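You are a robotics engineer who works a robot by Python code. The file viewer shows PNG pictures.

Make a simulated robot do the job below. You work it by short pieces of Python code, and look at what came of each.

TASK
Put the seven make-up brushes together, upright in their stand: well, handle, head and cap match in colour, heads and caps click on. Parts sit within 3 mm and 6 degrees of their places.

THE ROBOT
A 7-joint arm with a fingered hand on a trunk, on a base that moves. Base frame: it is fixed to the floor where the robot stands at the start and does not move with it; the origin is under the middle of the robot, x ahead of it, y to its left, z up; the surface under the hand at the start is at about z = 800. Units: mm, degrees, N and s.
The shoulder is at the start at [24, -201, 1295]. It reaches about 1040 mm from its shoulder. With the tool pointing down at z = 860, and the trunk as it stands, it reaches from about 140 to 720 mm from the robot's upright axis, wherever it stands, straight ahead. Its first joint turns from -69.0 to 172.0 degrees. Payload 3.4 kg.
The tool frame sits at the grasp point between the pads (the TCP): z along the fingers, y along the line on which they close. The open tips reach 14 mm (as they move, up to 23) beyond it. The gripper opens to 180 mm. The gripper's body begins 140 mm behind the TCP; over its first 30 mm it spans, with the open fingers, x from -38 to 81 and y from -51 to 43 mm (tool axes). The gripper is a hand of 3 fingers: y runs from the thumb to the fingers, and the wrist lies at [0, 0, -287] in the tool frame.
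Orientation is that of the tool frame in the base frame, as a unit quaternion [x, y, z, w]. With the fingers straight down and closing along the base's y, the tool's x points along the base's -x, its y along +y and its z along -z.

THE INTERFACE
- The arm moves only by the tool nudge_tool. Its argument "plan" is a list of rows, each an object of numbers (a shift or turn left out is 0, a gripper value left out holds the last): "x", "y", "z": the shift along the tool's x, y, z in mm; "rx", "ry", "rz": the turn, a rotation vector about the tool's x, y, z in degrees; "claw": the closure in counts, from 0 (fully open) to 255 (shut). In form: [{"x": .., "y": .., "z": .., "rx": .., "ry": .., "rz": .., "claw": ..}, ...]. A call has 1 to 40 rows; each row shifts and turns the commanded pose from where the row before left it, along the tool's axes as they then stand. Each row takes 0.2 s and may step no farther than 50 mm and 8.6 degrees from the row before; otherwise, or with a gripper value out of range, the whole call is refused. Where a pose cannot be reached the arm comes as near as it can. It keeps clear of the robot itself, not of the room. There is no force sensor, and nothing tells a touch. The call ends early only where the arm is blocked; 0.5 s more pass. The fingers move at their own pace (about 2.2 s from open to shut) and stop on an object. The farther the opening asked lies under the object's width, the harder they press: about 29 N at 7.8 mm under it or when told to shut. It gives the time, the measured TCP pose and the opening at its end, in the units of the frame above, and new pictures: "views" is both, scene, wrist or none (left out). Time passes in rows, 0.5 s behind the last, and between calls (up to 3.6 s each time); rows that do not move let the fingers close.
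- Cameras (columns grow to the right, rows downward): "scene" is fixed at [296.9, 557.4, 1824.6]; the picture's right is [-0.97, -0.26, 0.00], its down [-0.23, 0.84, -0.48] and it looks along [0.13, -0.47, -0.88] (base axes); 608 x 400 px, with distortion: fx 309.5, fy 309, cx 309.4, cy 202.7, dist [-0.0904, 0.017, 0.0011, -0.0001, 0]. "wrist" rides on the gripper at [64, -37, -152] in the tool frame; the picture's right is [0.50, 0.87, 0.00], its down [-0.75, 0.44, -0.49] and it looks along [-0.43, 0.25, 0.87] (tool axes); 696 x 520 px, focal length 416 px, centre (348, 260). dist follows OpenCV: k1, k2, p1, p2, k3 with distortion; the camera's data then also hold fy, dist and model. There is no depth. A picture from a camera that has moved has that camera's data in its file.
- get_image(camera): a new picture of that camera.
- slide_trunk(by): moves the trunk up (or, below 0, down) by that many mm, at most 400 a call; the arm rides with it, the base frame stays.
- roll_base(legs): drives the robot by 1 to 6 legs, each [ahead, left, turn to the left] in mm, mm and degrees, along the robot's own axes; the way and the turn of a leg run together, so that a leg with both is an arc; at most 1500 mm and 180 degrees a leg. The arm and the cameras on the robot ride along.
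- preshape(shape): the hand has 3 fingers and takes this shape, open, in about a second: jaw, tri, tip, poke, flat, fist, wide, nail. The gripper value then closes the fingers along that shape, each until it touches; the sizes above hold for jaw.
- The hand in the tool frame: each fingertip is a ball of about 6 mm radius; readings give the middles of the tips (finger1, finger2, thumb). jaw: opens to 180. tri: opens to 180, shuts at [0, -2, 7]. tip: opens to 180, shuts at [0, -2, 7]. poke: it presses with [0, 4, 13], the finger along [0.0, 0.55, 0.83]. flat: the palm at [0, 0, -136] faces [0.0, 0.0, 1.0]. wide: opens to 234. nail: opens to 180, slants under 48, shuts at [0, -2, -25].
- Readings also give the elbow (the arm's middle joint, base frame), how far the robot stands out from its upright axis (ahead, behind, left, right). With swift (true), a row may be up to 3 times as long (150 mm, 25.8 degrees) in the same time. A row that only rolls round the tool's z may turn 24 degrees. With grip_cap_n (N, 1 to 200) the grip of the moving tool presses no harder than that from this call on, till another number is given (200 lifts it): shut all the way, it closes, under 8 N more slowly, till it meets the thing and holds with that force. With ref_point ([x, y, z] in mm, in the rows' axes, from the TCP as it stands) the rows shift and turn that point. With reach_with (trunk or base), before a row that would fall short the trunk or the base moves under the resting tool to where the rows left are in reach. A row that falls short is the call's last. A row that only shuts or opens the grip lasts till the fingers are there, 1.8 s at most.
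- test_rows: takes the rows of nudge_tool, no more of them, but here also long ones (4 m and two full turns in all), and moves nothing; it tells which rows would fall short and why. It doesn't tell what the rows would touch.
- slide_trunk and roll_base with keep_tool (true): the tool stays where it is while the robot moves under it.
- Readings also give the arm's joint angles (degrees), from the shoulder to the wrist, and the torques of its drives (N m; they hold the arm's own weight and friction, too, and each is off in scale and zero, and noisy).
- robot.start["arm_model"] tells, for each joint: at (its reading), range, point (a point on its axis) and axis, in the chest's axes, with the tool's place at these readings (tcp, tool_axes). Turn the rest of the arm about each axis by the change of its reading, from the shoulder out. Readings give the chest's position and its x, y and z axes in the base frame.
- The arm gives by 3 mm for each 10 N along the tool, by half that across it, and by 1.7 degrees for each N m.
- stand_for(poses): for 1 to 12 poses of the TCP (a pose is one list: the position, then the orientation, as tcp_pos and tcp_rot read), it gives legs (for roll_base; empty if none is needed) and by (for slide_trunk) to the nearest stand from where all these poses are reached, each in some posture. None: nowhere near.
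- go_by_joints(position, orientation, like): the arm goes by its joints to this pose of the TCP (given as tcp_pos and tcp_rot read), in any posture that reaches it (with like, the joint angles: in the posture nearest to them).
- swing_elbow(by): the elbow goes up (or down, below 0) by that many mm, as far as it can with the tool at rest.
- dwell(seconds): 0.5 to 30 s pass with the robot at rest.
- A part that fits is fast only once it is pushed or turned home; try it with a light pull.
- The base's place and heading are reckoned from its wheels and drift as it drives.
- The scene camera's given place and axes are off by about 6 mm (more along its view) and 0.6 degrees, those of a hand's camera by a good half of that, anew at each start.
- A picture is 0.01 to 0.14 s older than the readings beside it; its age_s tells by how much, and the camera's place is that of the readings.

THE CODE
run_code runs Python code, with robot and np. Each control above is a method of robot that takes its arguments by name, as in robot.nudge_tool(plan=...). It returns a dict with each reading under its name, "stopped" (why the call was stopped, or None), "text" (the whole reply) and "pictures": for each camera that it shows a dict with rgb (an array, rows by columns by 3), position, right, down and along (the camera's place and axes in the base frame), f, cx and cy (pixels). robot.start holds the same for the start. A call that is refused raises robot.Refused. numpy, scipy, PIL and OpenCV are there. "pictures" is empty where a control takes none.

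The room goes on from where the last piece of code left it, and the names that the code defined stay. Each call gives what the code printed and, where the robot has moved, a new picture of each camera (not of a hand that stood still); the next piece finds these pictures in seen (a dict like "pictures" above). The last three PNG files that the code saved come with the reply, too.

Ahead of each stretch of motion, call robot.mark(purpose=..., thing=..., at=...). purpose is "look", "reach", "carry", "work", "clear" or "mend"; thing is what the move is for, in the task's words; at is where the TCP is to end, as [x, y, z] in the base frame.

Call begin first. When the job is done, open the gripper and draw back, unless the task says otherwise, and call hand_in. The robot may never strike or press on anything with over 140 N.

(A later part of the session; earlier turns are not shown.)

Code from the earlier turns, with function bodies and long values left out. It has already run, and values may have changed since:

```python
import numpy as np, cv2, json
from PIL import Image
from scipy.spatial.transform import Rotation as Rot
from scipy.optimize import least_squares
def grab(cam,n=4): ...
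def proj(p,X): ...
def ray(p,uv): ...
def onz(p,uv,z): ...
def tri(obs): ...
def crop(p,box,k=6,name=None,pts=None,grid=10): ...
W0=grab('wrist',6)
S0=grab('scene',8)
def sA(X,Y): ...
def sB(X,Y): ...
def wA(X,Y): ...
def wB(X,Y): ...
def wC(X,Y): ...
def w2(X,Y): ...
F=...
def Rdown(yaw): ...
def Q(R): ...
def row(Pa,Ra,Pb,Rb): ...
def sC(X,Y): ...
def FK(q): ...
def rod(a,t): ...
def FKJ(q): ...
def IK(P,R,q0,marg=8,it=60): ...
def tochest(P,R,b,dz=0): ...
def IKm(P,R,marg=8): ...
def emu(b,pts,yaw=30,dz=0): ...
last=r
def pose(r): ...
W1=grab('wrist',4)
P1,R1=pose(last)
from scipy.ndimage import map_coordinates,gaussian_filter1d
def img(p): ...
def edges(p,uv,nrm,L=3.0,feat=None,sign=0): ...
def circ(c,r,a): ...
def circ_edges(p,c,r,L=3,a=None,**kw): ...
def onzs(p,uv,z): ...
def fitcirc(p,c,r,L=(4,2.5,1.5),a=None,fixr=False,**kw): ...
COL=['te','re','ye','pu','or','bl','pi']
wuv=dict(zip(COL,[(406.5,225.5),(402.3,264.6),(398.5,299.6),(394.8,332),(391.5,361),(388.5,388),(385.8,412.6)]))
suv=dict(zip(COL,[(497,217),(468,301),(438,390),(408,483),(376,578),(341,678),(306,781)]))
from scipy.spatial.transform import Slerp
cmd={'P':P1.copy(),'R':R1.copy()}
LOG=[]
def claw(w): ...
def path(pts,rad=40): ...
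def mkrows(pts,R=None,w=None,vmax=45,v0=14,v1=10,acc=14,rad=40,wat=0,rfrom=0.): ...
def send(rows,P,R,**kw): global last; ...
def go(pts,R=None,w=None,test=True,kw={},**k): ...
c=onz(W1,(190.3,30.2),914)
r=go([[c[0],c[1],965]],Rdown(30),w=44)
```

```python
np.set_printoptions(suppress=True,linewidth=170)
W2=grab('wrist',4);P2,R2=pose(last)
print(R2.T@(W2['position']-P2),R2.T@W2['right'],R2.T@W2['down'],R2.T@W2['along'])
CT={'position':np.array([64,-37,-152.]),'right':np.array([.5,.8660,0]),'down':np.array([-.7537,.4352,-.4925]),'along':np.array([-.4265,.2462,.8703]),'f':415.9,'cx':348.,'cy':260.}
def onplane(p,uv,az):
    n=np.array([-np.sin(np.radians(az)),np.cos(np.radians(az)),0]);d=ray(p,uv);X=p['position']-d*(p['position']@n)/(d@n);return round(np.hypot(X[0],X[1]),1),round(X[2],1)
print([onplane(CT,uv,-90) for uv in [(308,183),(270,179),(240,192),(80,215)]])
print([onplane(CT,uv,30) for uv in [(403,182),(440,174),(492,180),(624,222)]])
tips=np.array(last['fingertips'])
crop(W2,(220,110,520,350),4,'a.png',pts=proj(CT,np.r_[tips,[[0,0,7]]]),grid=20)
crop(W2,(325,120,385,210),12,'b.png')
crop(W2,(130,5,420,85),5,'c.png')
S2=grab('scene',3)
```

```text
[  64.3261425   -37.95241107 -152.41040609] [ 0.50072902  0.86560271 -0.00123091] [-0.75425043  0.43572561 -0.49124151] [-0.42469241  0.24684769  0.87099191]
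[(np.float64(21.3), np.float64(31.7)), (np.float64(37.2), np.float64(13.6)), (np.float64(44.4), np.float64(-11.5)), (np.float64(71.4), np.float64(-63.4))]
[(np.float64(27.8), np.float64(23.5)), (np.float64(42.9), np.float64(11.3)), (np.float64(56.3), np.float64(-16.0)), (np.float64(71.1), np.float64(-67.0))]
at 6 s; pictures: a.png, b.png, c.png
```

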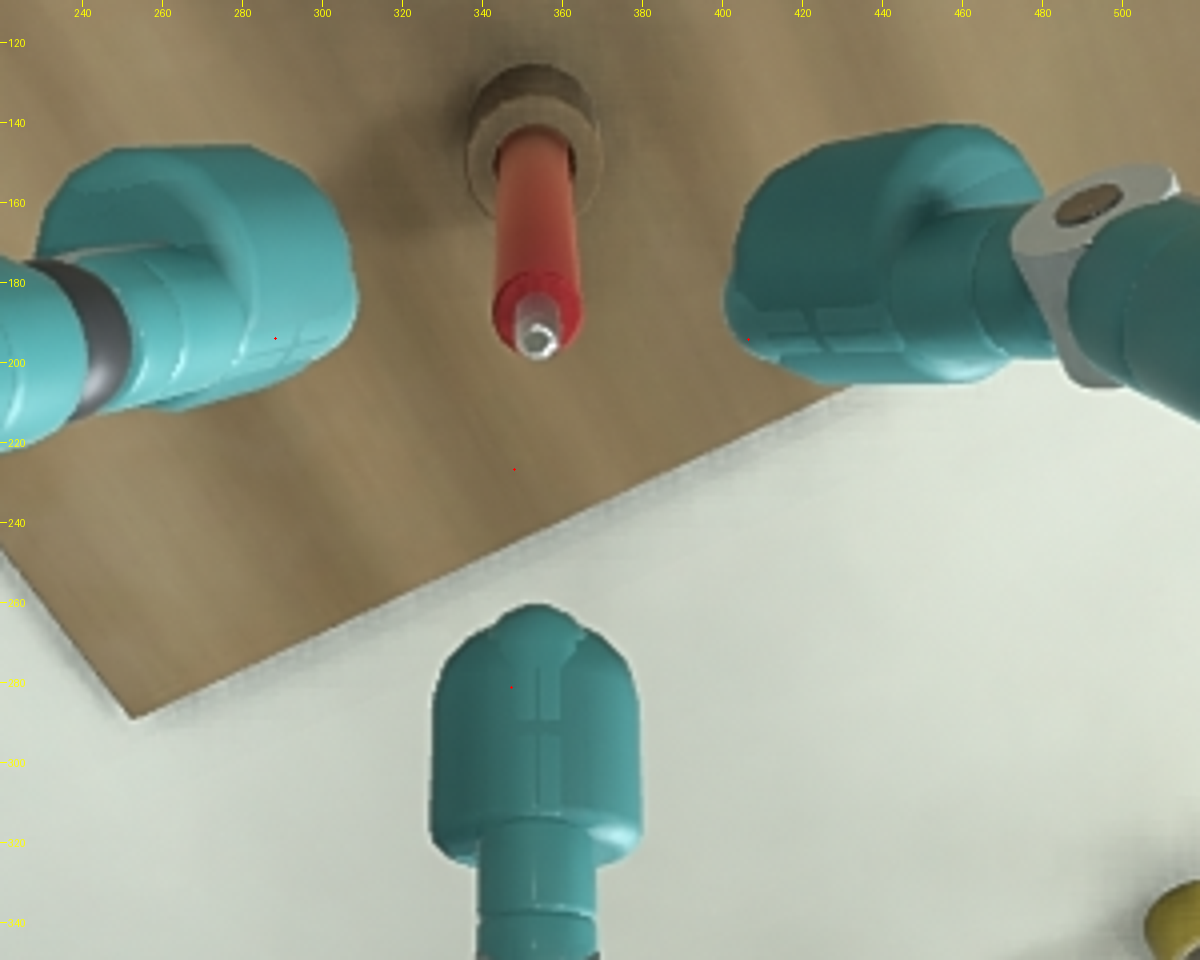

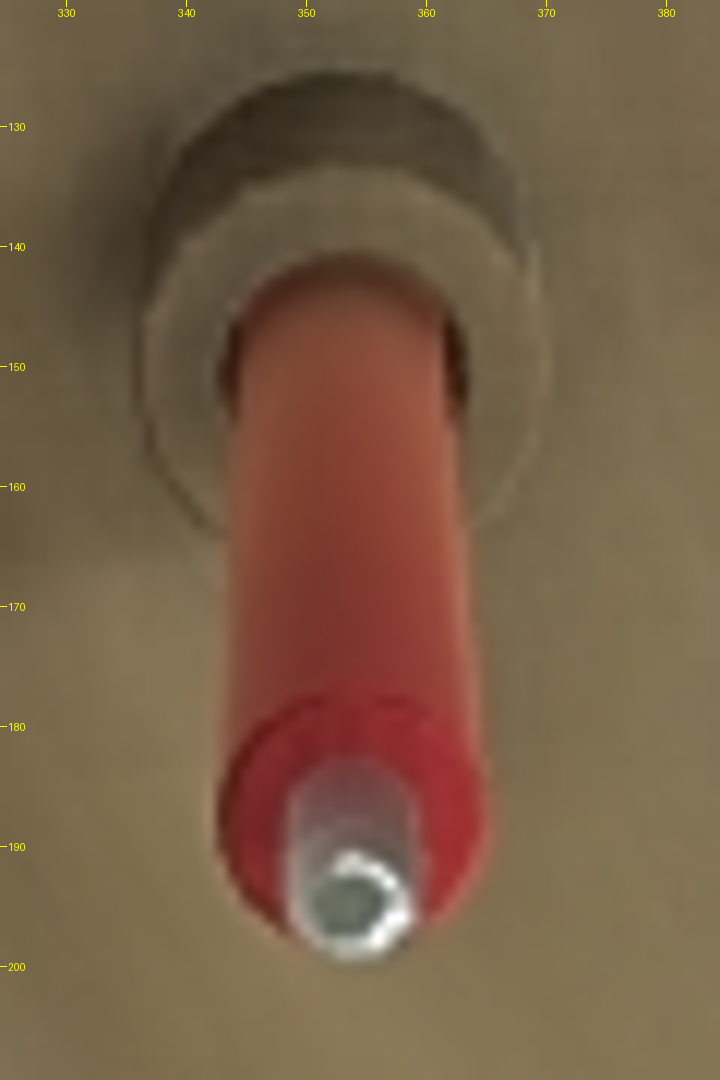

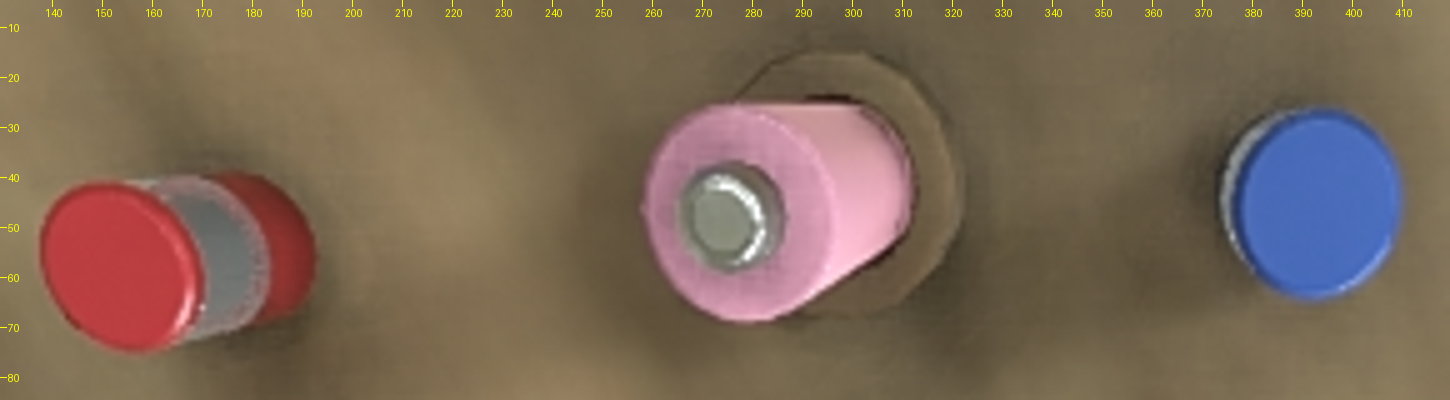

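```python
VIEWS={'W0':W0,'W1':W1,'W2':W2,'S':S0}
OBS=[]  # view, point, uv, sigma
def addc(v,name,uv,z,r,a=None,L=(3,2,1.5),sig=.3,show=True,**kw):
    p=VIEWS[v];c,rr,q,e=fitcirc(p,onz(p,uv,z),r,L=L,a=a,**kw);u=proj(p,c)[0]
    if show:print(v,name,u.round(2),c.round(2),'r',round(rr,2),'q',round(q,2))
    OBS[:]=[o for o in OBS if not(o[0]==v and o[1]==name)];OBS.append((v,name,u,sig));return e
def addp(v,name,uv,sig=.5):
    OBS[:]=[o for o in OBS if not(o[0]==v and o[1]==name)];OBS.append((v,name,np.array(uv,float),sig))
for k in COL:
    addc('W1','well_'+k,wuv[k],828,dict(te=16.7,re=14.5,ye=18.9,pu=16.1,bl=15.4,pi=8.7)[k] if k!='or' else 18.1)
    addc('S','well_'+k,sB(*suv[k]),828,dict(te=16.7,re=14.5,ye=18.9,pu=16.1,bl=15.4,pi=17)[k] if k!='or' else 18.1,L=(1.5,1.2))
e1=addc('W2','cap_re',(153.5,57.5),848,8.3);addc('W0','cap_re',wB(419,793),848,8.3,L=(1.5,1.2))
e2=addc('W2','cap_bl',(393.5,45),848,9.5);addc('W0','cap_bl',wB(1012,556),848,9.5,L=(1.5,1.2))
e3=addc('W2','cap_ye',(536,371),846,12.8);addc('W1','cap_ye',(288,267.5),846,12.8,L=(2,1.5))
addp('S','cap_ye',sB(232,238));addp('S','cap_re',sA(308,531));addp('S','cap_bl',sA(458,646))
addp('W2','stud_re',(353.5,195));addp('W1','stud_re',(190,30.2));addp('W0','stud_re',wB(1127,1055));addp('S','stud_re',sA(338,630))
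addp('W2','stud_pi',(273.7,48.5));addp('W0','stud_pi',wB(845,930));addp('S','stud_pi',sA(388,537))
addp('W2','sock_re',(352.9,149.8));addp('W1','sock_re',(221.3,29.6))
for k,n in [('H_or','stud_or'),('H_ye','stud_ye'),('H_bl','stud_bl'),('H_pu','stud_pu'),('C_te','cap_te'),('C_pi','cap_pi'),('C_pu','cap_pu'),('C_or','cap_or'),('tray1',)*2,('tray2',)*2,('tray3',)*2,('peg1',)*2,('peg7',)*2,('peg4',)*2,('sp1',)*2,('sp7',)*2]:
    addp('S',n,F[k][0],.6);addp('W0',n,F[k][1],.6)
im=Image.new('RGB',(1500,1000))
im.paste(crop(W2,(495,40,535,80),12),(0,0));im.paste(crop(W1,(330,15,370,55),12),(500,0));im.paste(crop(W1,(442,20,482,60),12),(1000,0))
im.paste(crop(W2,(233,265,273,305),12),(0,500));im.paste(crop(W2,(510,345,560,385),10,pts=e3),(500,500));im.paste(crop(W1,(495,100,535,140),12),(1000,500));im.save('a.png')
```

```text
W1 well_te [406.77 225.94] [452.71 203.42 828.  ] r 16.67 q 0.12
S well_te [292.62 245.75] [451.98 203.63 828.  ] r 17.01 q 0.49
W1 well_re [402.54 264.86] [454.33 256.39 828.  ] r 14.52 q 0.09
S well_re [287.53 259.85] [454.08 256.35 828.  ] r 13.67 q 0.25
W1 well_ye [398.61 300.13] [456.06 309.49 828.  ] r 18.88 q 0.16
S well_ye [281.2  274.25] [459.75 308.95 828.  ] r 14.67 q 0.42
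W1 well_pu [395.1  332.22] [457.71 362.73 828.  ] r 16.08 q 0.18
S well_pu [277.41 290.1 ] [455.89 361.79 828.  ] r 15.87 q 0.3
W1 well_or [391.91 361.25] [459.37 415.51 828.  ] r 18.1 q 0.13
S well_or [272.07 305.83] [457.   413.43 828.  ] r 17.55 q 0.23
W1 well_bl [388.84 388.13] [461.24 468.89 828.  ] r 15.39 q 0.19
S well_bl [266.28 322.61] [458.42 466.38 828.  ] r 15.05 q 0.23
W1 well_pi [386.18 412.67] [462.85 521.92 828.  ] r 9.1 q 0.17
S well_pi [260.55 339.81] [459.25 518.4  828.  ] r 17.24 q 0.5
W2 cap_re [153.06  58.18] [ 711.28 -107.59  848.  ] r 9.01 q 0.11
W0 cap_re [428.95 442.46] [714.36 -94.26 848.  ] r 10.06 q 0.66
W2 cap_bl [392.81  45.69] [585.92 -42.98 848.  ] r 9.85 q 0.08
W0 cap_bl [514.46 409.41] [589.83 -28.27 848.  ] r 9.76 q 0.2
W2 cap_ye [534.95 370.38] [592.61 249.78 846.  ] r 13.72 q 0.49
W1 cap_ye [287.67 267.19] [593.91 248.86 846.  ] r 13.19 q 0.33
at 6 s; pictures: a.png
```

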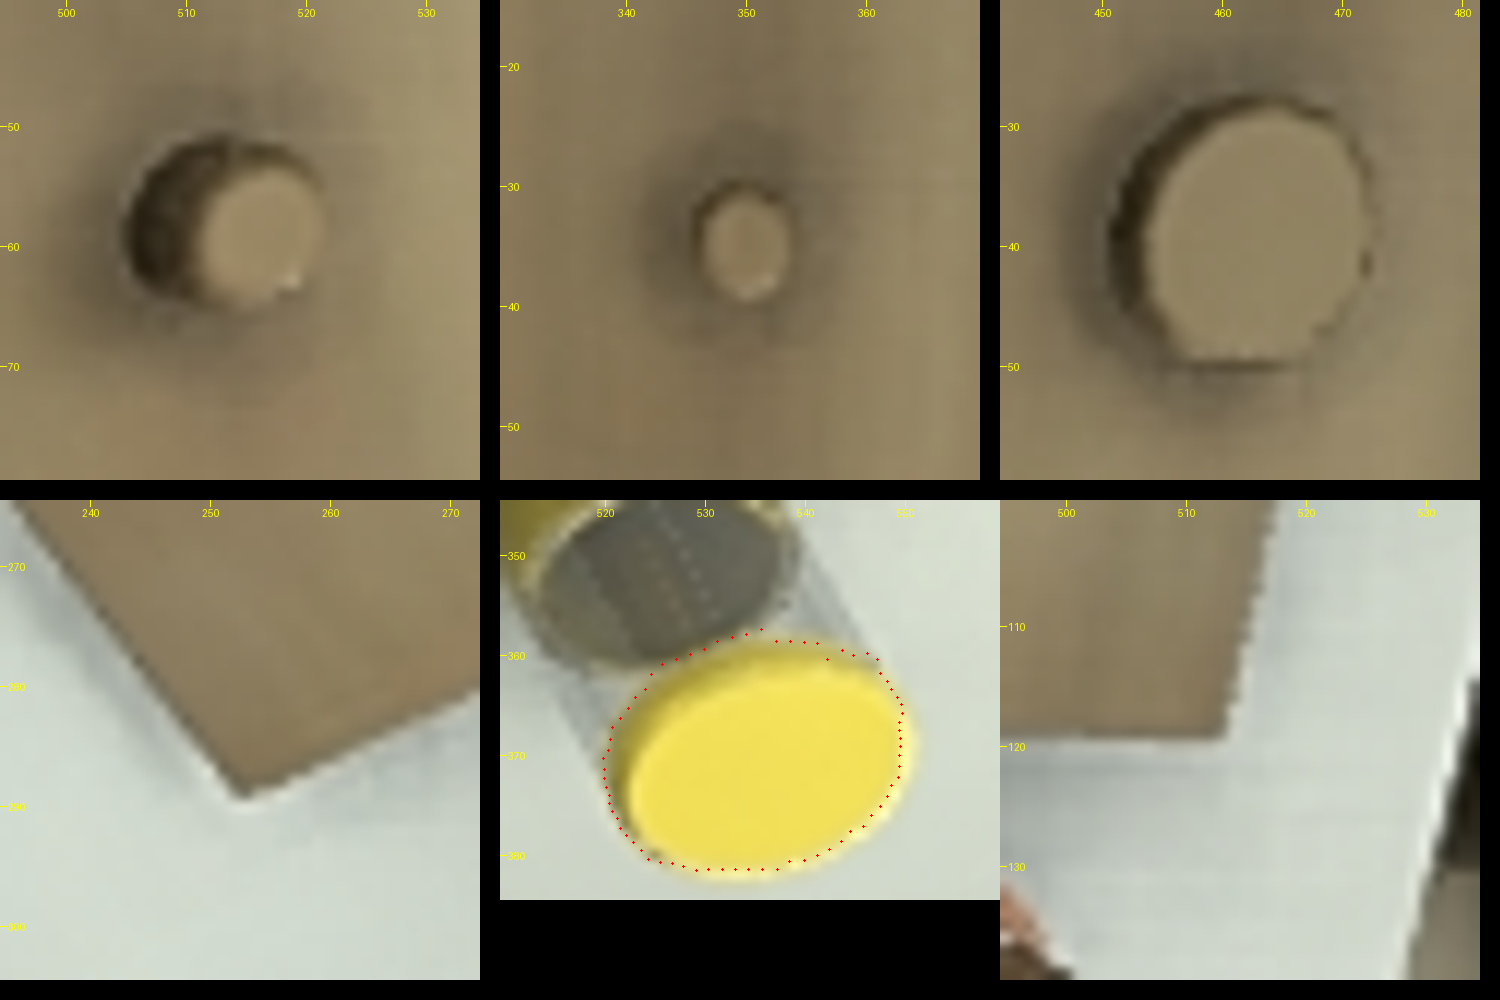

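```python
addp('W2','sp7',(516.2,59.2),.4);addp('W1','sp7',(350,35.2),.4);addp('W1','peg7',(463,39.6),.4);addp('W2','tray3',(252.7,289.5),.5)
addp('W1','tray4',(513.2,119.4),.5);addp('S','tray4',sA(790,947),.6)
addp('S','well_ye',sB(438,390),.4)
def camR(p): 
    M=np.stack([p['right'],p['down'],p['along']],1);u,_,vt=np.linalg.svd(M);return u@vt
def mod(p,dt=(0,0,0),dr=(0,0,0),wt=(0,0,0),wr=(0,0,0),piv=None):
    R=camR(p);P=p['position']+R@np.array(dt);R=R@Rot.from_rotvec(dr,degrees=True).as_matrix()
    Rw=Rot.from_rotvec(wr,degrees=True).as_matrix()
    if piv is not None:P=piv+Rw@(P-piv)
    R=Rw@R;q=dict(p);q.update(position=P+wt,right=R[:,0],down=R[:,1],along=R[:,2]);return q
GROUP={'W0':'b0'}   # views taken from another base stand
HAND=[((294,185),tips[2],2.),((415.5,187),tips[0],2.),((353.7,273),tips[1],2.)]
CT['position']=np.array([64.2,-37.1,-151.7])
def BA(st=.4,sr=.05,verbose=True):
    names=sorted({o[1] for o in OBS if sum(q[1]==o[1] for q in OBS)>1});vs=[v for v in VIEWS if v!='S'];gs=sorted(set(GROUP.values()))
    X0=np.array([tri([(VIEWS[o[0]],o[2]) for o in OBS if o[1]==n])[0] for n in names])
    ob={v:[o for o in OBS if o[0]==v and o[1] in names] for v in VIEWS}
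    idx={v:[names.index(o[1]) for o in ob[v]] for v in VIEWS};uv={v:np.array([o[2] for o in ob[v]]) for v in VIEWS};sg={v:np.array([o[3] for o in ob[v]])[:,None] for v in VIEWS}
    nv=len(vs);o1=12+3*len(gs);o2=o1+6*nv
    def cams(x):
        C={'S':mod(VIEWS['S'],x[6:9],x[9:12])}
        for i,v in enumerate(vs):
            d=x[o1+6*i:o1+6*i+6];c=mod(VIEWS[v],x[:3],x[3:6],d[:3],d[3:])
            if v in GROUP:
                g=x[12+3*gs.index(GROUP[v]):][:3];c=mod(c,wt=[g[0],g[1],0],wr=[0,0,g[2]],piv=np.zeros(3))
            C[v]=c
        return C
    def f(x):
        C=cams(x);X=x[o2:].reshape(-1,3)
        r=[((proj(C[v],X[idx[v]])-uv[v])/sg[v]).ravel() for v in VIEWS if len(idx[v])]
        ct=mod(CT,x[:3],x[3:6])
        r+=[(proj(ct,t)[0]-u)/s_ for u,t,s_ in HAND]
        r+=[x[:3]/3,x[3:6]/.35,x[6:9]/10,x[9:12]/.6,x[12:o1]/np.tile([8,8,1.],len(gs)),x[o1:o2]/np.tile([st]*3+[sr]*3,nv)]
        return np.concatenate(r)
    o=least_squares(f,np.r_[np.zeros(o2),X0.ravel()],loss='soft_l1',f_scale=2)
    x=o.x;cov=np.linalg.inv(o.jac.T@o.jac);sd=np.sqrt(np.diag(cov));C=cams(x);X=dict(zip(names,x[o2:].reshape(-1,3)))
    if verbose:
        print('mount',x[:6].round(2),'sd',sd[:6].round(2));print('scene',x[6:12].round(2),'groups',x[12:o1].round(2),'cost',round(o.cost,1))
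        for i,v in enumerate(vs):print(v,x[o1+6*i:o1+6*i+6].round(2),'rms',np.sqrt(((proj(C[v],x[o2:].reshape(-1,3)[idx[v]])-uv[v])**2).mean()).round(2) if len(idx[v]) else None)
    return x,C,X,dict(zip(names,sd[o2:].reshape(-1,3)))
xb,CC,XX,SD=BA()
for n in XX:print(n,XX[n].round(1),SD[n].round(1))
ct=mod(CT,xb[:3],xb[3:6]);print([(proj(ct,t)[0]-u).round(1) for u,t,_ in HAND],proj(ct,[0,0,7]))
```

```text
mount [-2.42  4.2   1.2   0.21 -0.08  0.06] sd [0.81 0.77 2.09 0.16 0.22 0.2 ]
scene [-3.13 -5.92  1.97  0.08  0.06  0.79] groups [ 2.55  1.01 -0.3 ] cost 11.8
W0 [ 0.01  0.    0.05  0.01  0.01 -0.  ] rms 0.21
W1 [-0.05 -0.17  0.05 -0.02  0.01 -0.  ] rms 0.08
W2 [ 0.04  0.18 -0.1   0.   -0.02  0.01] rms 0.1
cap_bl [590.4 -41.8 856.3] [0.8 1.  3.1]
cap_or [ 445.  -358.3  856.6] [2.3 2.3 4.6]
cap_pi [ 573.1 -482.   856.2] [3.2 2.6 5. ]
cap_pu [ 533.2 -341.6  855.2] [2.4 2.1 4.4]
cap_re [ 713.2 -105.2  854.2] [1.4 1.1 3.1]
cap_te [ 614.4 -490.5  855.7] [3.4 2.7 4.9]
cap_ye [597.1 251.3 846. ] [1.5 2.2 3. ]
peg1 [ 396.5 -434.9  820.6] [2.6 2.6 5.5]
peg4 [ 405.3 -212.1  820.6] [1.8 2.2 4.3]
peg7 [413.3  12.3 819.6] [1.2 1.5 3.7]
sock_re [641.9   3.2 833.4] [1.2 1.3 4.1]
sp1 [ 506.2 -438.9  819.7] [2.8 2.4 5.3]
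sp7 [522.1   8.3 819.3] [0.9 1.3 3.4]
stud_bl [ 633.8 -219.7  920.3] [2.2 1.8 3.4]
stud_or [ 624.2 -443.1  921.1] [3.2 2.5 4.1]
stud_pi [639.1 -71.4 920.9] [0.9 0.9 2.9]
stud_pu [ 635.8 -145.6  921.2] [1.9 1.8 3.3]
stud_re [642.3   3.2 920.6] [0.9 1.1 2.9]
stud_ye [ 628.7 -368.4  920.1] [3.  2.2 4. ]
tray1 [ 760.2 -521.4  812.3] [4.3 3.  5.1]
tray2 [ 324.4 -505.7  814.7] [3.  3.1 6.2]
tray3 [782.6  71.1 812.5] [2.3 1.9 3.6]
tray4 [346.9  88.6 810.9] [1.9 2.  4.9]
well_bl [466.2 460.  838. ] [2.2 3.7 3.5]
well_or [464.3 407.6 838.5] [2.  3.4 3.5]
well_pi [467.9 511.6 837.9] [2.4 4.  3.5]
well_pu [462.5 356.4 838.4] [1.9 3.1 3.5]
well_re [459.2 252.2 839.5] [1.5 2.5 3.6]
well_te [457.4 200.5 839.8] [1.3 2.2 3.6]
well_ye [461.  303.9 839.4] [1.7 2.8 3.6]
[array([0.5, 0.6]), array([-1.9, -1.4]), array([-0.3,  1.6])] [[354.43815188 218.7637391 ]]
at 6 s; pictures: none, as the robot has not moved
```

```python
MOUNT=xb[:6].copy()
def tcpcam(p):
    R=camR(p)@camR(CT).T;return p['position']-R@CT['position'],R
def cal(p): return mod(p,MOUNT[:3],MOUNT[3:6])
def tilt(R): 
    z=R[:,2];return np.degrees(z[:2]).round(2)
Pn,Rn=tcpcam(W2);print(Pn,tilt(Rn))
d=np.array([642.3,3.2,896])-Pn
r=go([cmd['P']+[d[0],d[1],-25],cmd['P']+d],vmax=30,rad=15)
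W3=grab('wrist',3);VIEWS['W3']=W3;Pn,Rn=tcpcam(W3);print(Pn,tilt(Rn),Pn-cmd['P'])
crop(W3,(270,120,440,300),6,'a.png')
```

```text
[639.89194814  -0.96801308 968.00301434] [0.12 0.02]
t 7.6 stop None cmd [643.6   4.9 893. ] meas-cmd [-2.1 -0.9  3.2] rot [ 0.06 -0.22  0.02] w 43.2 q [23.1, 102.9, -49.5, 115.2, 89.4, -61.0, -42.5]
[641.94216634   2.34312273 895.20185595] [ 0.09 -0.14] [-1.63134804 -2.59800618  2.20487029]
at 8 s; pictures: scene, wrist, a.png
```

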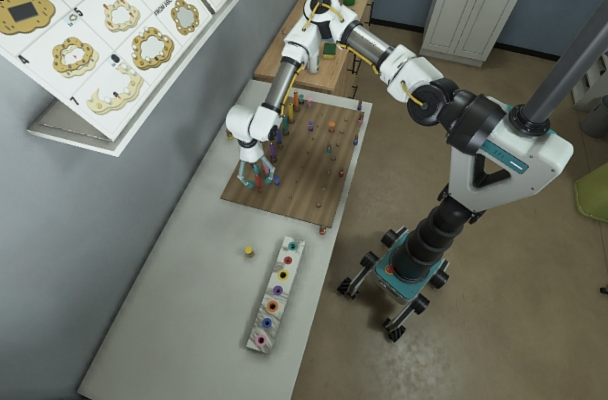

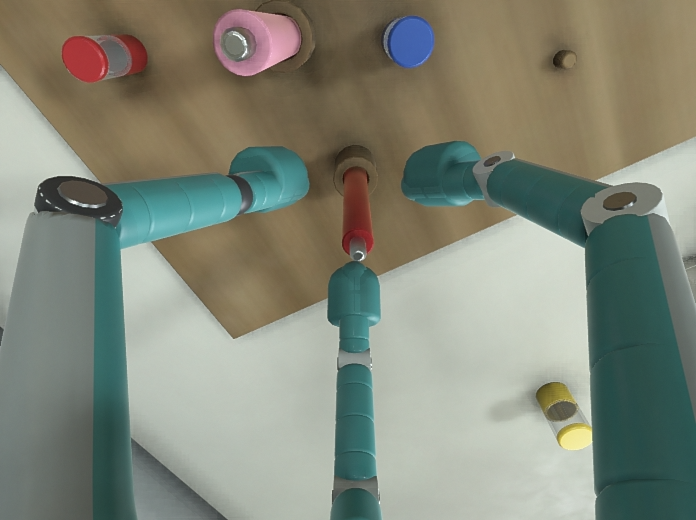

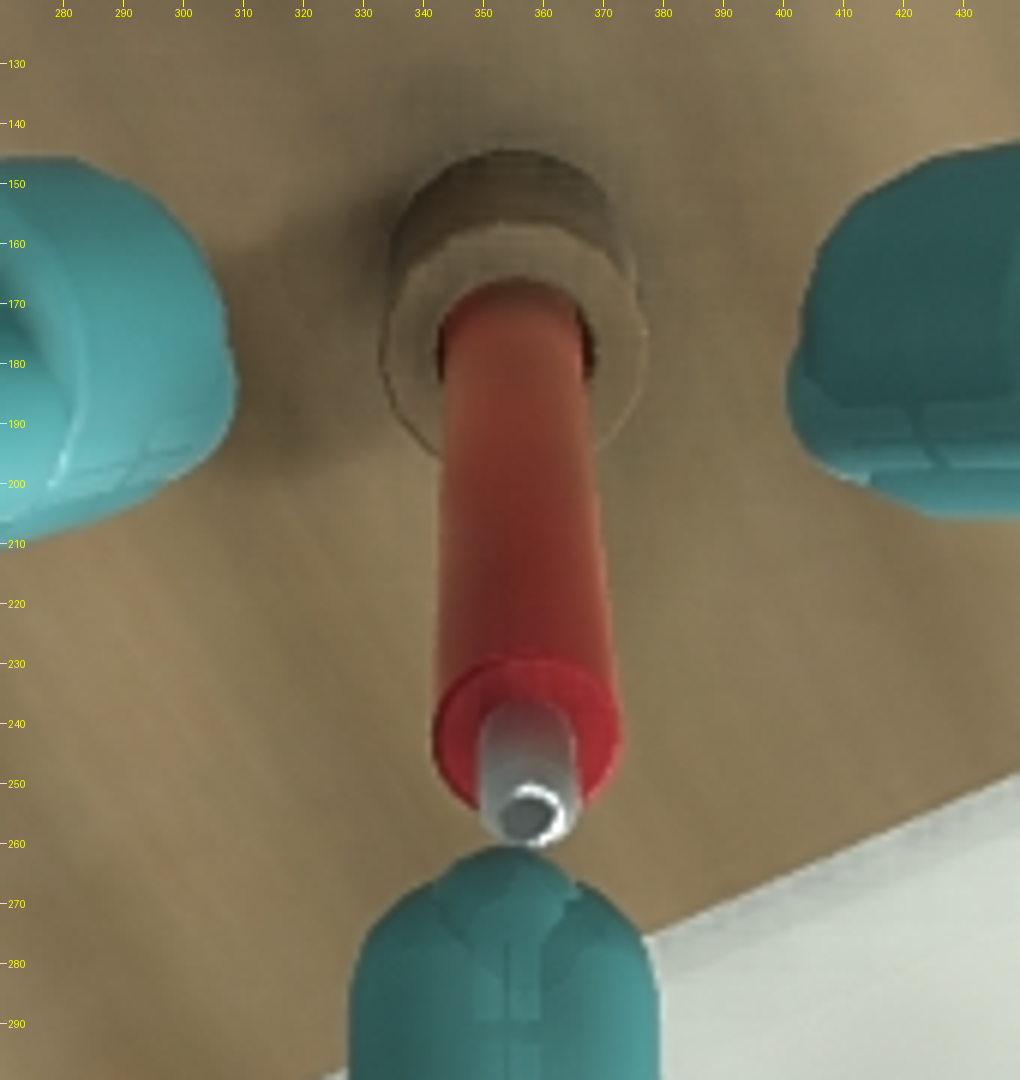

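```python
def montage(items,name='a.png',k=10,h=20,cols=4):
    n=len(items);W=2*h*k+6;im=Image.new('RGB',(W*min(cols,n),W*((n-1)//cols+1)))
    for i,it in enumerate(items):
        p,uv=it[:2];u,v=int(round(uv[0])),int(round(uv[1]))
        im.paste(crop(p,(u-h,v-h,u+h,v+h),k,pts=it[2] if len(it)>2 else None),((i%cols)*W,(i//cols)*W))
    im.save(name)
e1=addc('W3','cap_re',(85,59),850,9);e2=addc('W3','cap_bl',(411,40),850,9.8)
addp('W3','stud_re',(357.3,255.5),.4);addp('W3','sock_re',(355.4,177.7),.5)
e3=addc('W3','top_re',(357.3,242.5),908,5.3,a=np.radians(np.linspace(110,370,50)),L=(2,1.5))
e4=addc('W2','top_re',(353.9,187.6),908,5.3,a=np.radians(np.linspace(110,370,50)),L=(2,1.5))
e5=addc('W1','top_re',(194.7,30),908,5.3,a=np.radians(np.linspace(60,300,50)),L=(2,1.5))
montage([(W3,(85,59),e1),(W3,(411,40),e2),(W3,(357,243),e3),(W2,(354,188),e4),(W1,(195,30),e5),(W3,(233,338)),(W3,(565,60)),(W3,(235,43)),(W3,(574,436))],k=8,h=28,cols=3)
```

```text
W3 cap_re [84.82 58.99] [ 709.16 -107.08  850.  ] r 9.31 q 0.18
W3 cap_bl [410.34  41.85] [585.57 -43.6  850.  ] r 9.73 q 0.07
W3 top_re [356.88 242.44] [637.52   1.32 908.  ] r 5.82 q 0.11
W2 top_re [353.53 187.48] [638.13   1.63 908.  ] r 5.9 q 0.08
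W1 top_re [194.46  30.05] [639.94   0.73 908.  ] r 5.84 q 0.07
at 8 s; pictures: a.png
```

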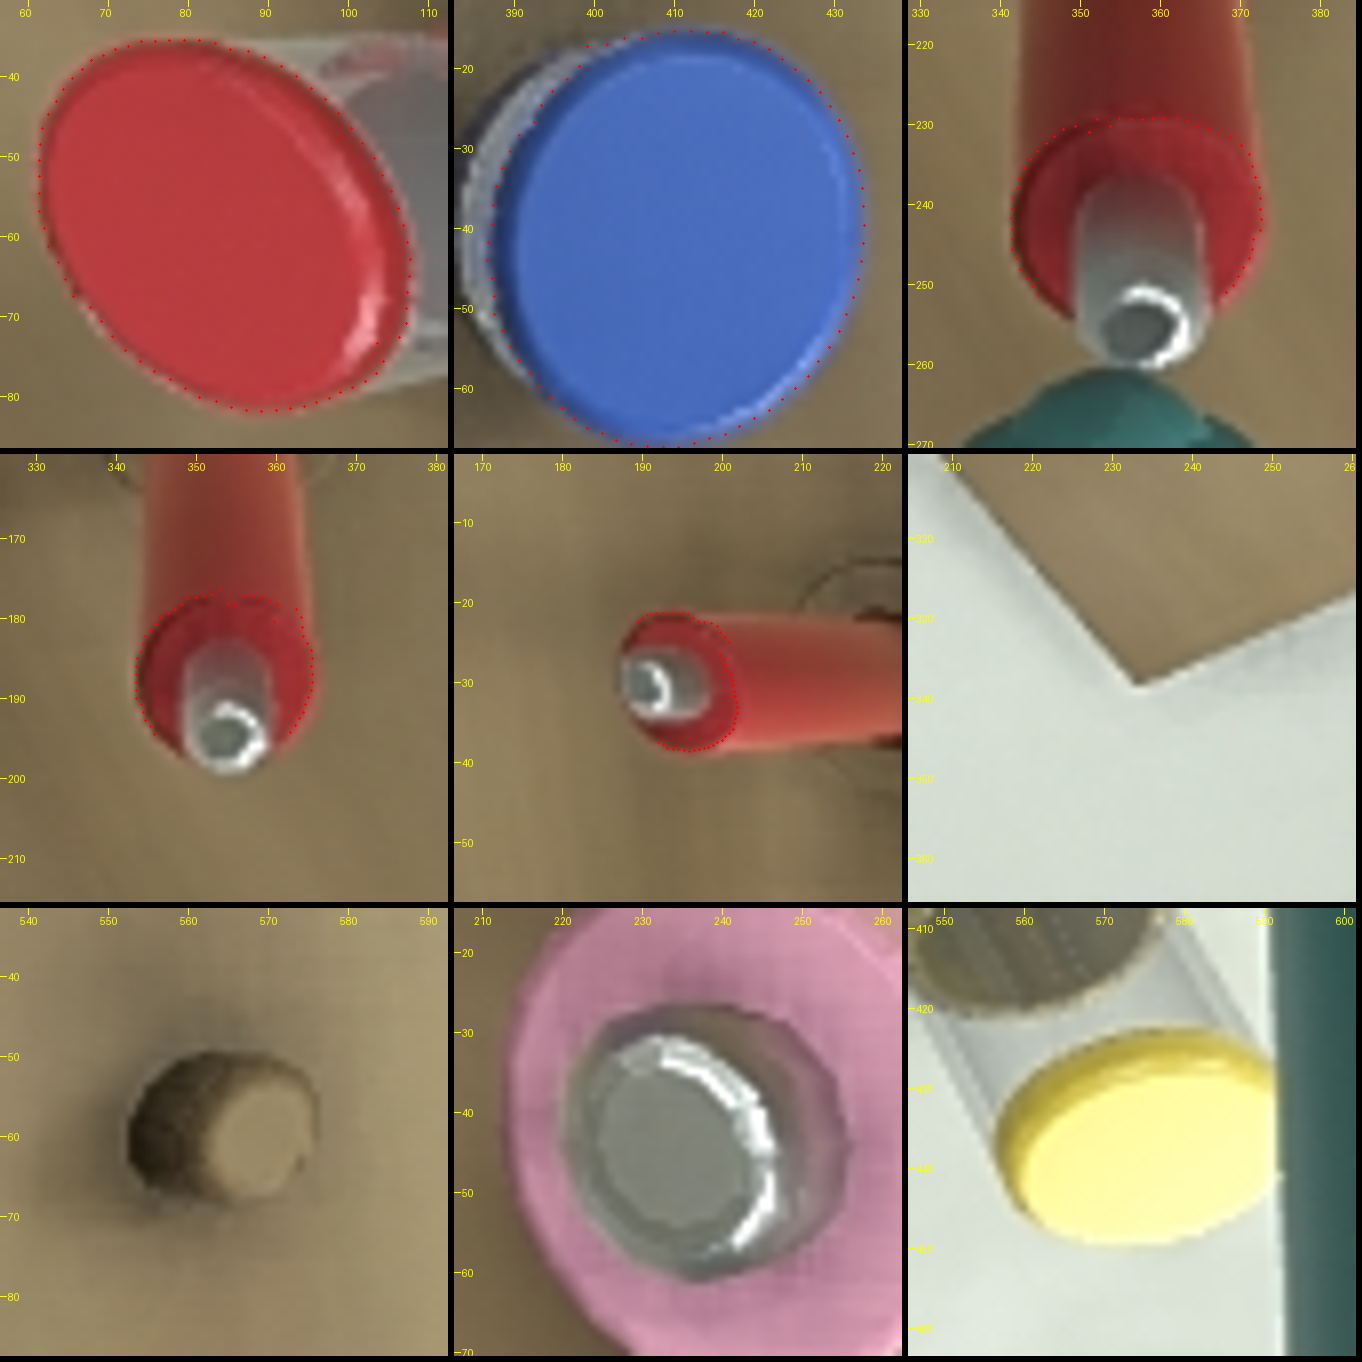

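```python
addp('W3','tray3',(233.4,338.7),.4);addp('W3','sp7',(569.3,59.3),.4);addp('W3','stud_pi',(233.4,44),.4);addp('W3','stud_re',(356.8,255.5),.3);addp('W2','stud_re',(353.4,194.8),.3)
addc('W3','cap_ye',(575,436),846,13.7,a=np.radians(np.linspace(20,230,40)),L=(2,1.5),sig=.6)
xb,CC,XX,SD=BA(st=.5,sr=.08)
for n in ['stud_re','top_re','sock_re','sp7','tray3','cap_re','cap_bl','well_re','well_pi']:print(n,XX[n].round(1),SD[n].round(1))
MOUNT=xb[:6].copy();ct=mod(CT,MOUNT[:3],MOUNT[3:])
def intool(c,X): 
    return ct['position']+camR(ct)@camR(c).T@(np.array(X)-c['position'])
for n in ['stud_re','top_re','sock_re']:print(n,intool(CC['W3'],XX[n]).round(2))
print([(proj(ct,t)[0]-u).round(1) for u,t,_ in HAND],proj(ct,[0,0,7]))
```

```text
W3 cap_ye [576.84 437.88] [591.04 248.67 846.  ] r 13.19 q 0.13
mount [-2.59  4.42  1.7   0.28 -0.04  0.05] sd [0.77 0.76 2.11 0.16 0.21 0.21]
scene [-3.27 -6.54  0.98  0.01  0.1   0.72] groups [ 1.92 -0.66 -0.33] cost 19.1
W0 [ 0.01 -0.    0.07  0.03  0.03 -0.  ] rms 0.23
W1 [-0.16 -0.16  0.12 -0.03  0.03  0.  ] rms 0.11
W2 [ 0.05  0.07 -0.63  0.    0.02  0.06] rms 0.2
W3 [ 0.09  0.1   0.36 -0.02 -0.09 -0.06] rms 0.19
stud_re [642.4   3.4 919. ] [0.8 1.  2.5]
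top_re [642.    3.1 909.5] [0.8 1.1 2.6]
sock_re [641.6   3.1 833.3] [1.  1.2 3.3]
sp7 [521.6   8.  817.6] [0.9 1.2 2.8]
tray3 [783.2  71.7 809.6] [1.9 1.7 3.1]
cap_re [ 713.7 -105.4  851.2] [1.2 1.  2.6]
cap_bl [590.3 -41.8 853.9] [0.8 0.9 2.7]
well_re [458.4 252.6 837.8] [1.4 2.2 3.2]
well_pi [467.  512.6 835.8] [2.4 3.4 3.3]
stud_re [ -0.56   0.77 -23.37]
top_re [ -0.08   0.74 -13.94]
sock_re [ 0.35  1.23 62.3 ]
[array([0.5, 0.3]), array([-1.6, -1.5]), array([-0.2,  1.7])] [[354.55698443 218.68140872]]
at 8 s; pictures: none, as the robot has not moved
```

```python
def grip(w,dP=(0,0,0),cap=None,extra=0):
    P=cmd['P']+np.array(dP,float);rows=[]
    if np.linalg.norm(dP)>0: rows.append(row(cmd['P'],cmd['R'],P,cmd['R']))
    rows.append({'claw':claw(w)});rows+=[{'x':0.}]*extra
    r=send(rows,P,cmd['R'],**({'grip_cap_n':cap} if cap else {}));print('tips',r['fingertips']);return r
r=grip(0,cmd['R']@np.array([0,.7,0]),cap=15)
W4=grab('wrist',3);Pn,Rn=tcpcam(W4);print(Pn,tilt(Rn),Pn-cmd['P'])
crop(W4,(270,120,440,300),6,'a.png')
```

```text
t 9.6 stop None cmd [643.2   5.5 893. ] meas-cmd [-2.2 -0.9  2.7] rot [ 0.06 -0.22  0.02] w 11.1 q [23.1, 102.9, -49.5, 115.4, 89.4, -61.0, -42.3]
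tips [[6.5, 5.3, 7.1], [-8.1, 5.8, 6.9], [-0.2, -10.1, 5.9]]
[641.18539804   2.08149385 895.00461233] [0.14 0.01] [-2.03811634 -3.46585284  2.00762667]
at 10 s; pictures: scene, wrist, a.png
```

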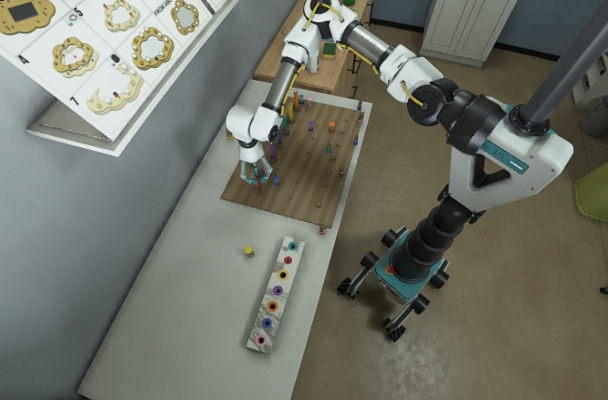

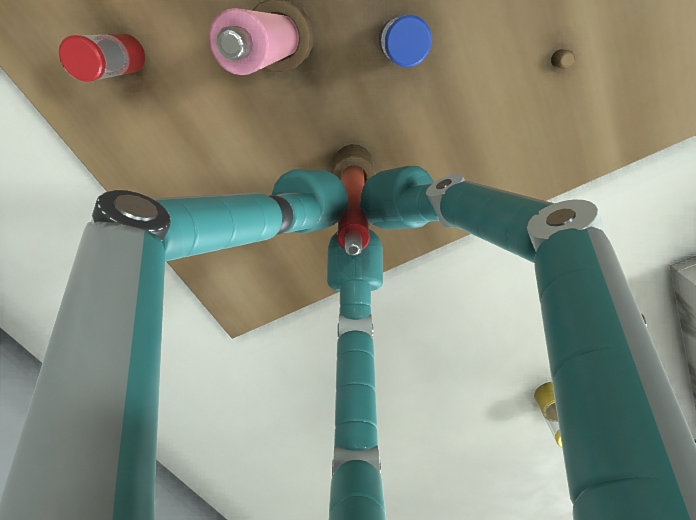

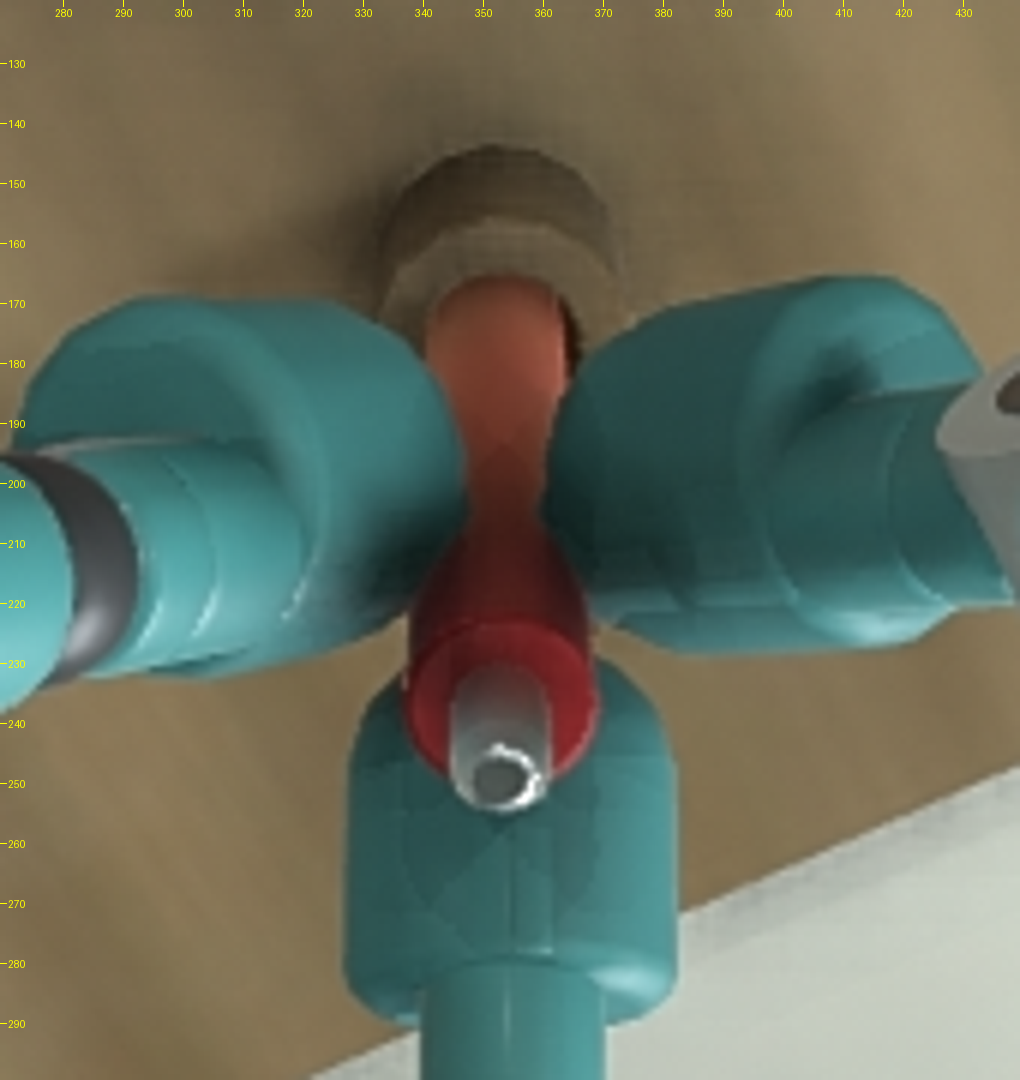

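```python
OFF=np.array([-1.6,-2.2,2.5])   # true TCP minus my commanded pose
def C(P): return np.array(P,float)-OFF
robot.mark(purpose='carry',thing='red handle',at=[458,253,896])
p0=cmd['P'].copy()
r=go([p0+[0,0,75],C([474,243,965]),C([472,244,945])],v0=10,acc=12,rad=[35,18])
W5=grab('wrist',3);VIEWS['W5']=W5;Pn,Rn=tcpcam(W5);print(Pn,tilt(Rn),Pn-cmd['P'],r['fingertips'])
crop(W5,(290,110,460,290),6,'a.png')
```

```text
t 12.7 stop None cmd [473.6 246.2 942.5] meas-cmd [-2.9 -0.4  3. ] rot [-0.03  0.11  0.13] w 11.0 q [45.6, 62.7, -46.3, 124.2, 74.8, -102.2, -7.9]
[471.50098701 244.08943537 943.31408981] [-0.15 -0.08] [-2.09901299 -2.11056463  0.81408981] [[7.6, 4.1, 7.3], [-8.1, 5.8, 6.9], [-0.2, -10.1, 5.9]]
at 13 s; pictures: scene, wrist, a.png
```

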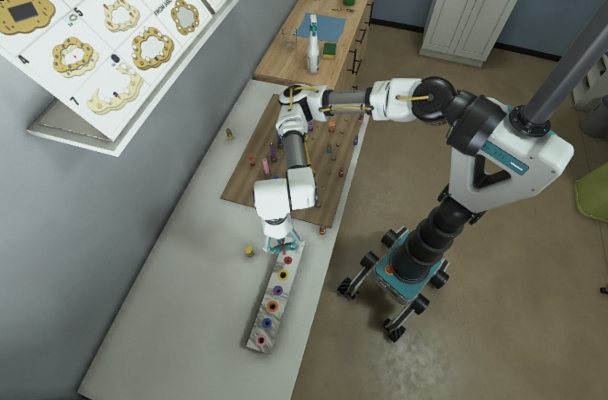

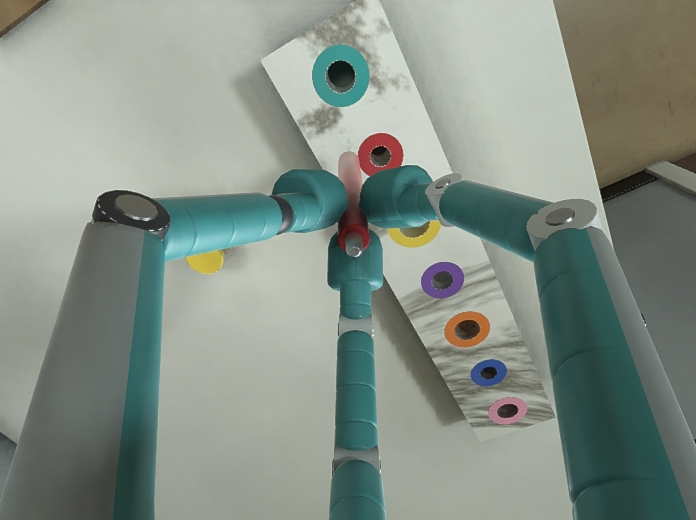

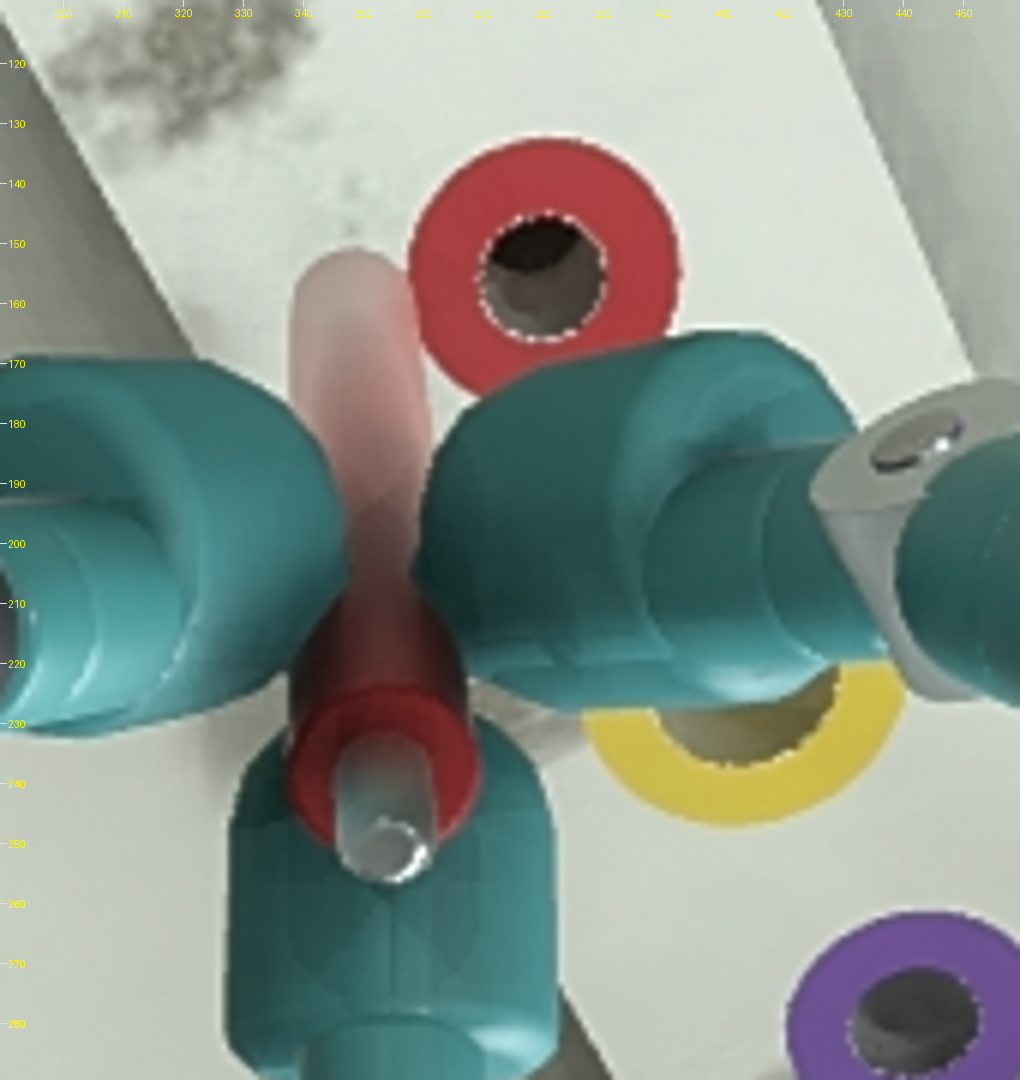

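```python
RR=dict(te=16.3,re=14.2,ye=18.4,pu=15.7,bl=15.0,pi=16.9);RR['or']=17.7
es={}
for k,uv,a in [('te',(340.5,75),None),('re',(380.5,155),np.radians(np.linspace(120,330,50))),('pu',(442.5,280),None),('or',(467,329),None),('bl',(489,372.5),None),('pi',(508,410.5),None)]:
    es[k]=addc('W5','well_'+k,uv,838,RR[k],a=a,sig=.2)
xb,CC,XX,SD=BA(st=.6,sr=.1)
for n in ['stud_re','top_re','sock_re','tray3']+['well_'+k for k in COL]:print(n,XX[n].round(1),SD[n].round(1))
MOUNT=xb[:6].copy();ct=mod(CT,MOUNT[:3],MOUNT[3:])
for n in ['stud_re','top_re','sock_re','tray3']:print(n,intool(CC['W3'],XX[n]).round(2))
for k in ['te','re','pu','or','bl','pi']:
    c,r_,q,_=fitcirc(CC['W5'],XX['well_'+k],RR[k]-8,L=(2,1.5));print(k,(c-XX['well_'+k]).round(2),round(r_,2))
def tcam(p): 
    q=dict(p);q.update({k:ct[k] for k in('position','right','down','along')});return q
t5=tcam(W5)
azc=np.degrees(np.arctan2(-37,64))
ctop,rt,q,e1=fitcirc(t5,onz(t5,(353.6,237.6),-14),5.8,L=(2,1.5),a=np.radians(azc+np.linspace(-130,130,50)));print(ctop,rt,q)
cb,rb,q,e2=fitcirc(t5,onz(t5,(348.4,161),86),5.8,L=(2,1.5),a=np.radians(azc+np.linspace(-85,60,50)));print(cb,rb,q)
montage([(W5,(353,240),e1),(W5,(349,161),e2),(W5,(380,155),es['re'])],k=9,h=27)
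```

```text
W5 well_te [340.27  76.43] [450.75 199.71 838.  ] r 16.29 q 0.05
W5 well_re [380.03 155.8 ] [452.43 251.17 838.  ] r 14.18 q 0.07
W5 well_pu [442.05 280.1 ] [455.96 354.53 838.  ] r 15.72 q 0.07
W5 well_or [466.66 329.31] [457.68 406.1  838.  ] r 17.78 q 0.1
W5 well_bl [488.22 372.57] [459.47 458.1  838.  ] r 15.08 q 0.12
W5 well_pi [507.08 410.39] [461.24 509.85 838.  ] r 17.33 q 0.24
mount [-2.69  4.3   1.94  0.24  0.03 -0.13] sd [0.74 0.73 2.13 0.15 0.18 0.16]
scene [-1.38 -4.81 -0.45  0.06  0.03  0.58] groups [ 2.44 -2.33 -0.36] cost 19.4
W0 [ 0.01 -0.01  0.12  0.05  0.04 -0.  ] rms 0.22
W1 [-0.34 -0.34  0.29 -0.04  0.08 -0.01] rms 0.12
W2 [-0.    0.15 -0.67  0.01  0.02  0.06] rms 0.19
W3 [ 0.02  0.23  0.19 -0.02 -0.1  -0.07] rms 0.18
W5 [ 0.3  -0.02 -0.01 -0.02 -0.04  0.04] rms 0.02
stud_re [642.4   3.8 918.2] [0.8 1.  2.3]
top_re [642.    3.5 908.8] [0.8 1.  2.3]
sock_re [641.8   3.5 832.2] [1.  1.1 2.9]
tray3 [783.4  72.7 808.8] [1.7 1.5 2.8]
well_te [455.6 201.4 836.4] [0.9 1.1 2.5]
well_re [457.1 253.2 836.4] [1.  1.2 2.6]
well_ye [458.9 305.  836.6] [1.1 1.7 2.8]
well_pu [460.4 357.6 835.5] [1.2 1.6 2.7]
well_or [461.9 409.2 835.7] [1.3 1.8 2.7]
well_bl [463.6 461.8 835.2] [1.4 2.  2.7]
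well_pi [465.2 513.6 835.2] [1.5 2.2 2.7]
stud_re [ -0.76   0.96 -22.81]
top_re [ -0.29   0.93 -13.35]
sock_re [ 0.05  1.44 63.25]
tray3 [-157.16   -9.57   86.95]
te [-0.03 -0.03  0.  ] 8.3
re [ 0.05 -0.02  0.  ] 6.16
pu [-0.07 -0.23  0.  ] 7.66
or [-0.04  0.11  0.  ] 9.8
bl [ 0.02 -0.01  0.  ] 6.92
pi [0.06 0.31 0.  ] 9.17
[  0.68964002  -1.10206896 -14.        ] 5.950227391722591 0.07940887752965642
[ 0.10775118 -2.8800934  86.        ] 6.079777286860782 0.053945762445705814
at 13 s; pictures: a.png
```

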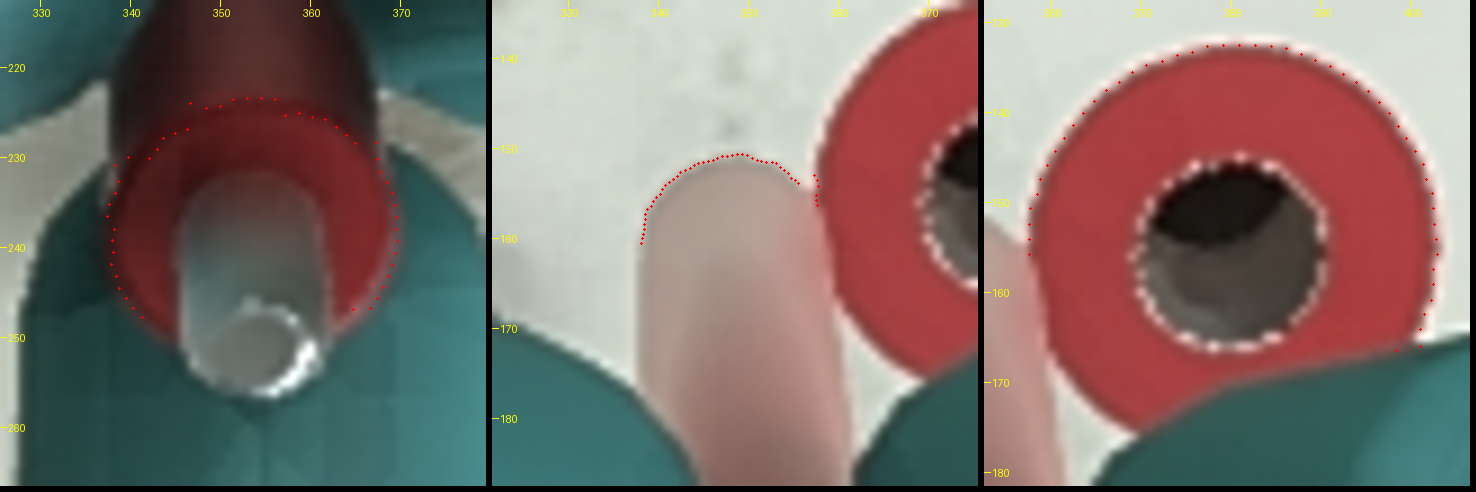

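```python
wt=intool(CC['W5'],XX['well_re']);print(wt)
cb,rb,q,e2=fitcirc(t5,cb,5.9,L=(1.5,1.2),a=np.radians(azc+np.linspace(-85,50,50)),fixr=True);print(cb,q)
rayb=(cb-ct['position'])/(cb-ct['position'])[2];print(rayb)
tgt=cb+rayb*3.5
d=cmd['R']@(wt-tgt);print(d)
r=go([cmd['P']+[d[0],d[1],d[2]*.5],cmd['P']+d],v0=8,v1=4,acc=5,rad=8)
W6=grab('wrist',3);VIEWS['W6']=W6
crop(W6,(310,120,400,210),11,'a.png')
```

```text
[  7.88120478  15.39813748 106.96422857]
[ 0.22596914 -3.05320292 86.        ] 0.04540157910665066
[-0.2459231   0.14290376  1.        ]
[-16.35063196  11.28819227 -17.46422857]
t 13.9 stop None cmd [457.2 257.5 925. ] meas-cmd [-0.8  0.4  1.7] rot [-0.03  0.11  0.13] w 10.7 q [44.8, 60.0, -48.1, 124.0, 72.1, -101.8, -6.1]
at 14 s; pictures: scene, wrist, a.png
```

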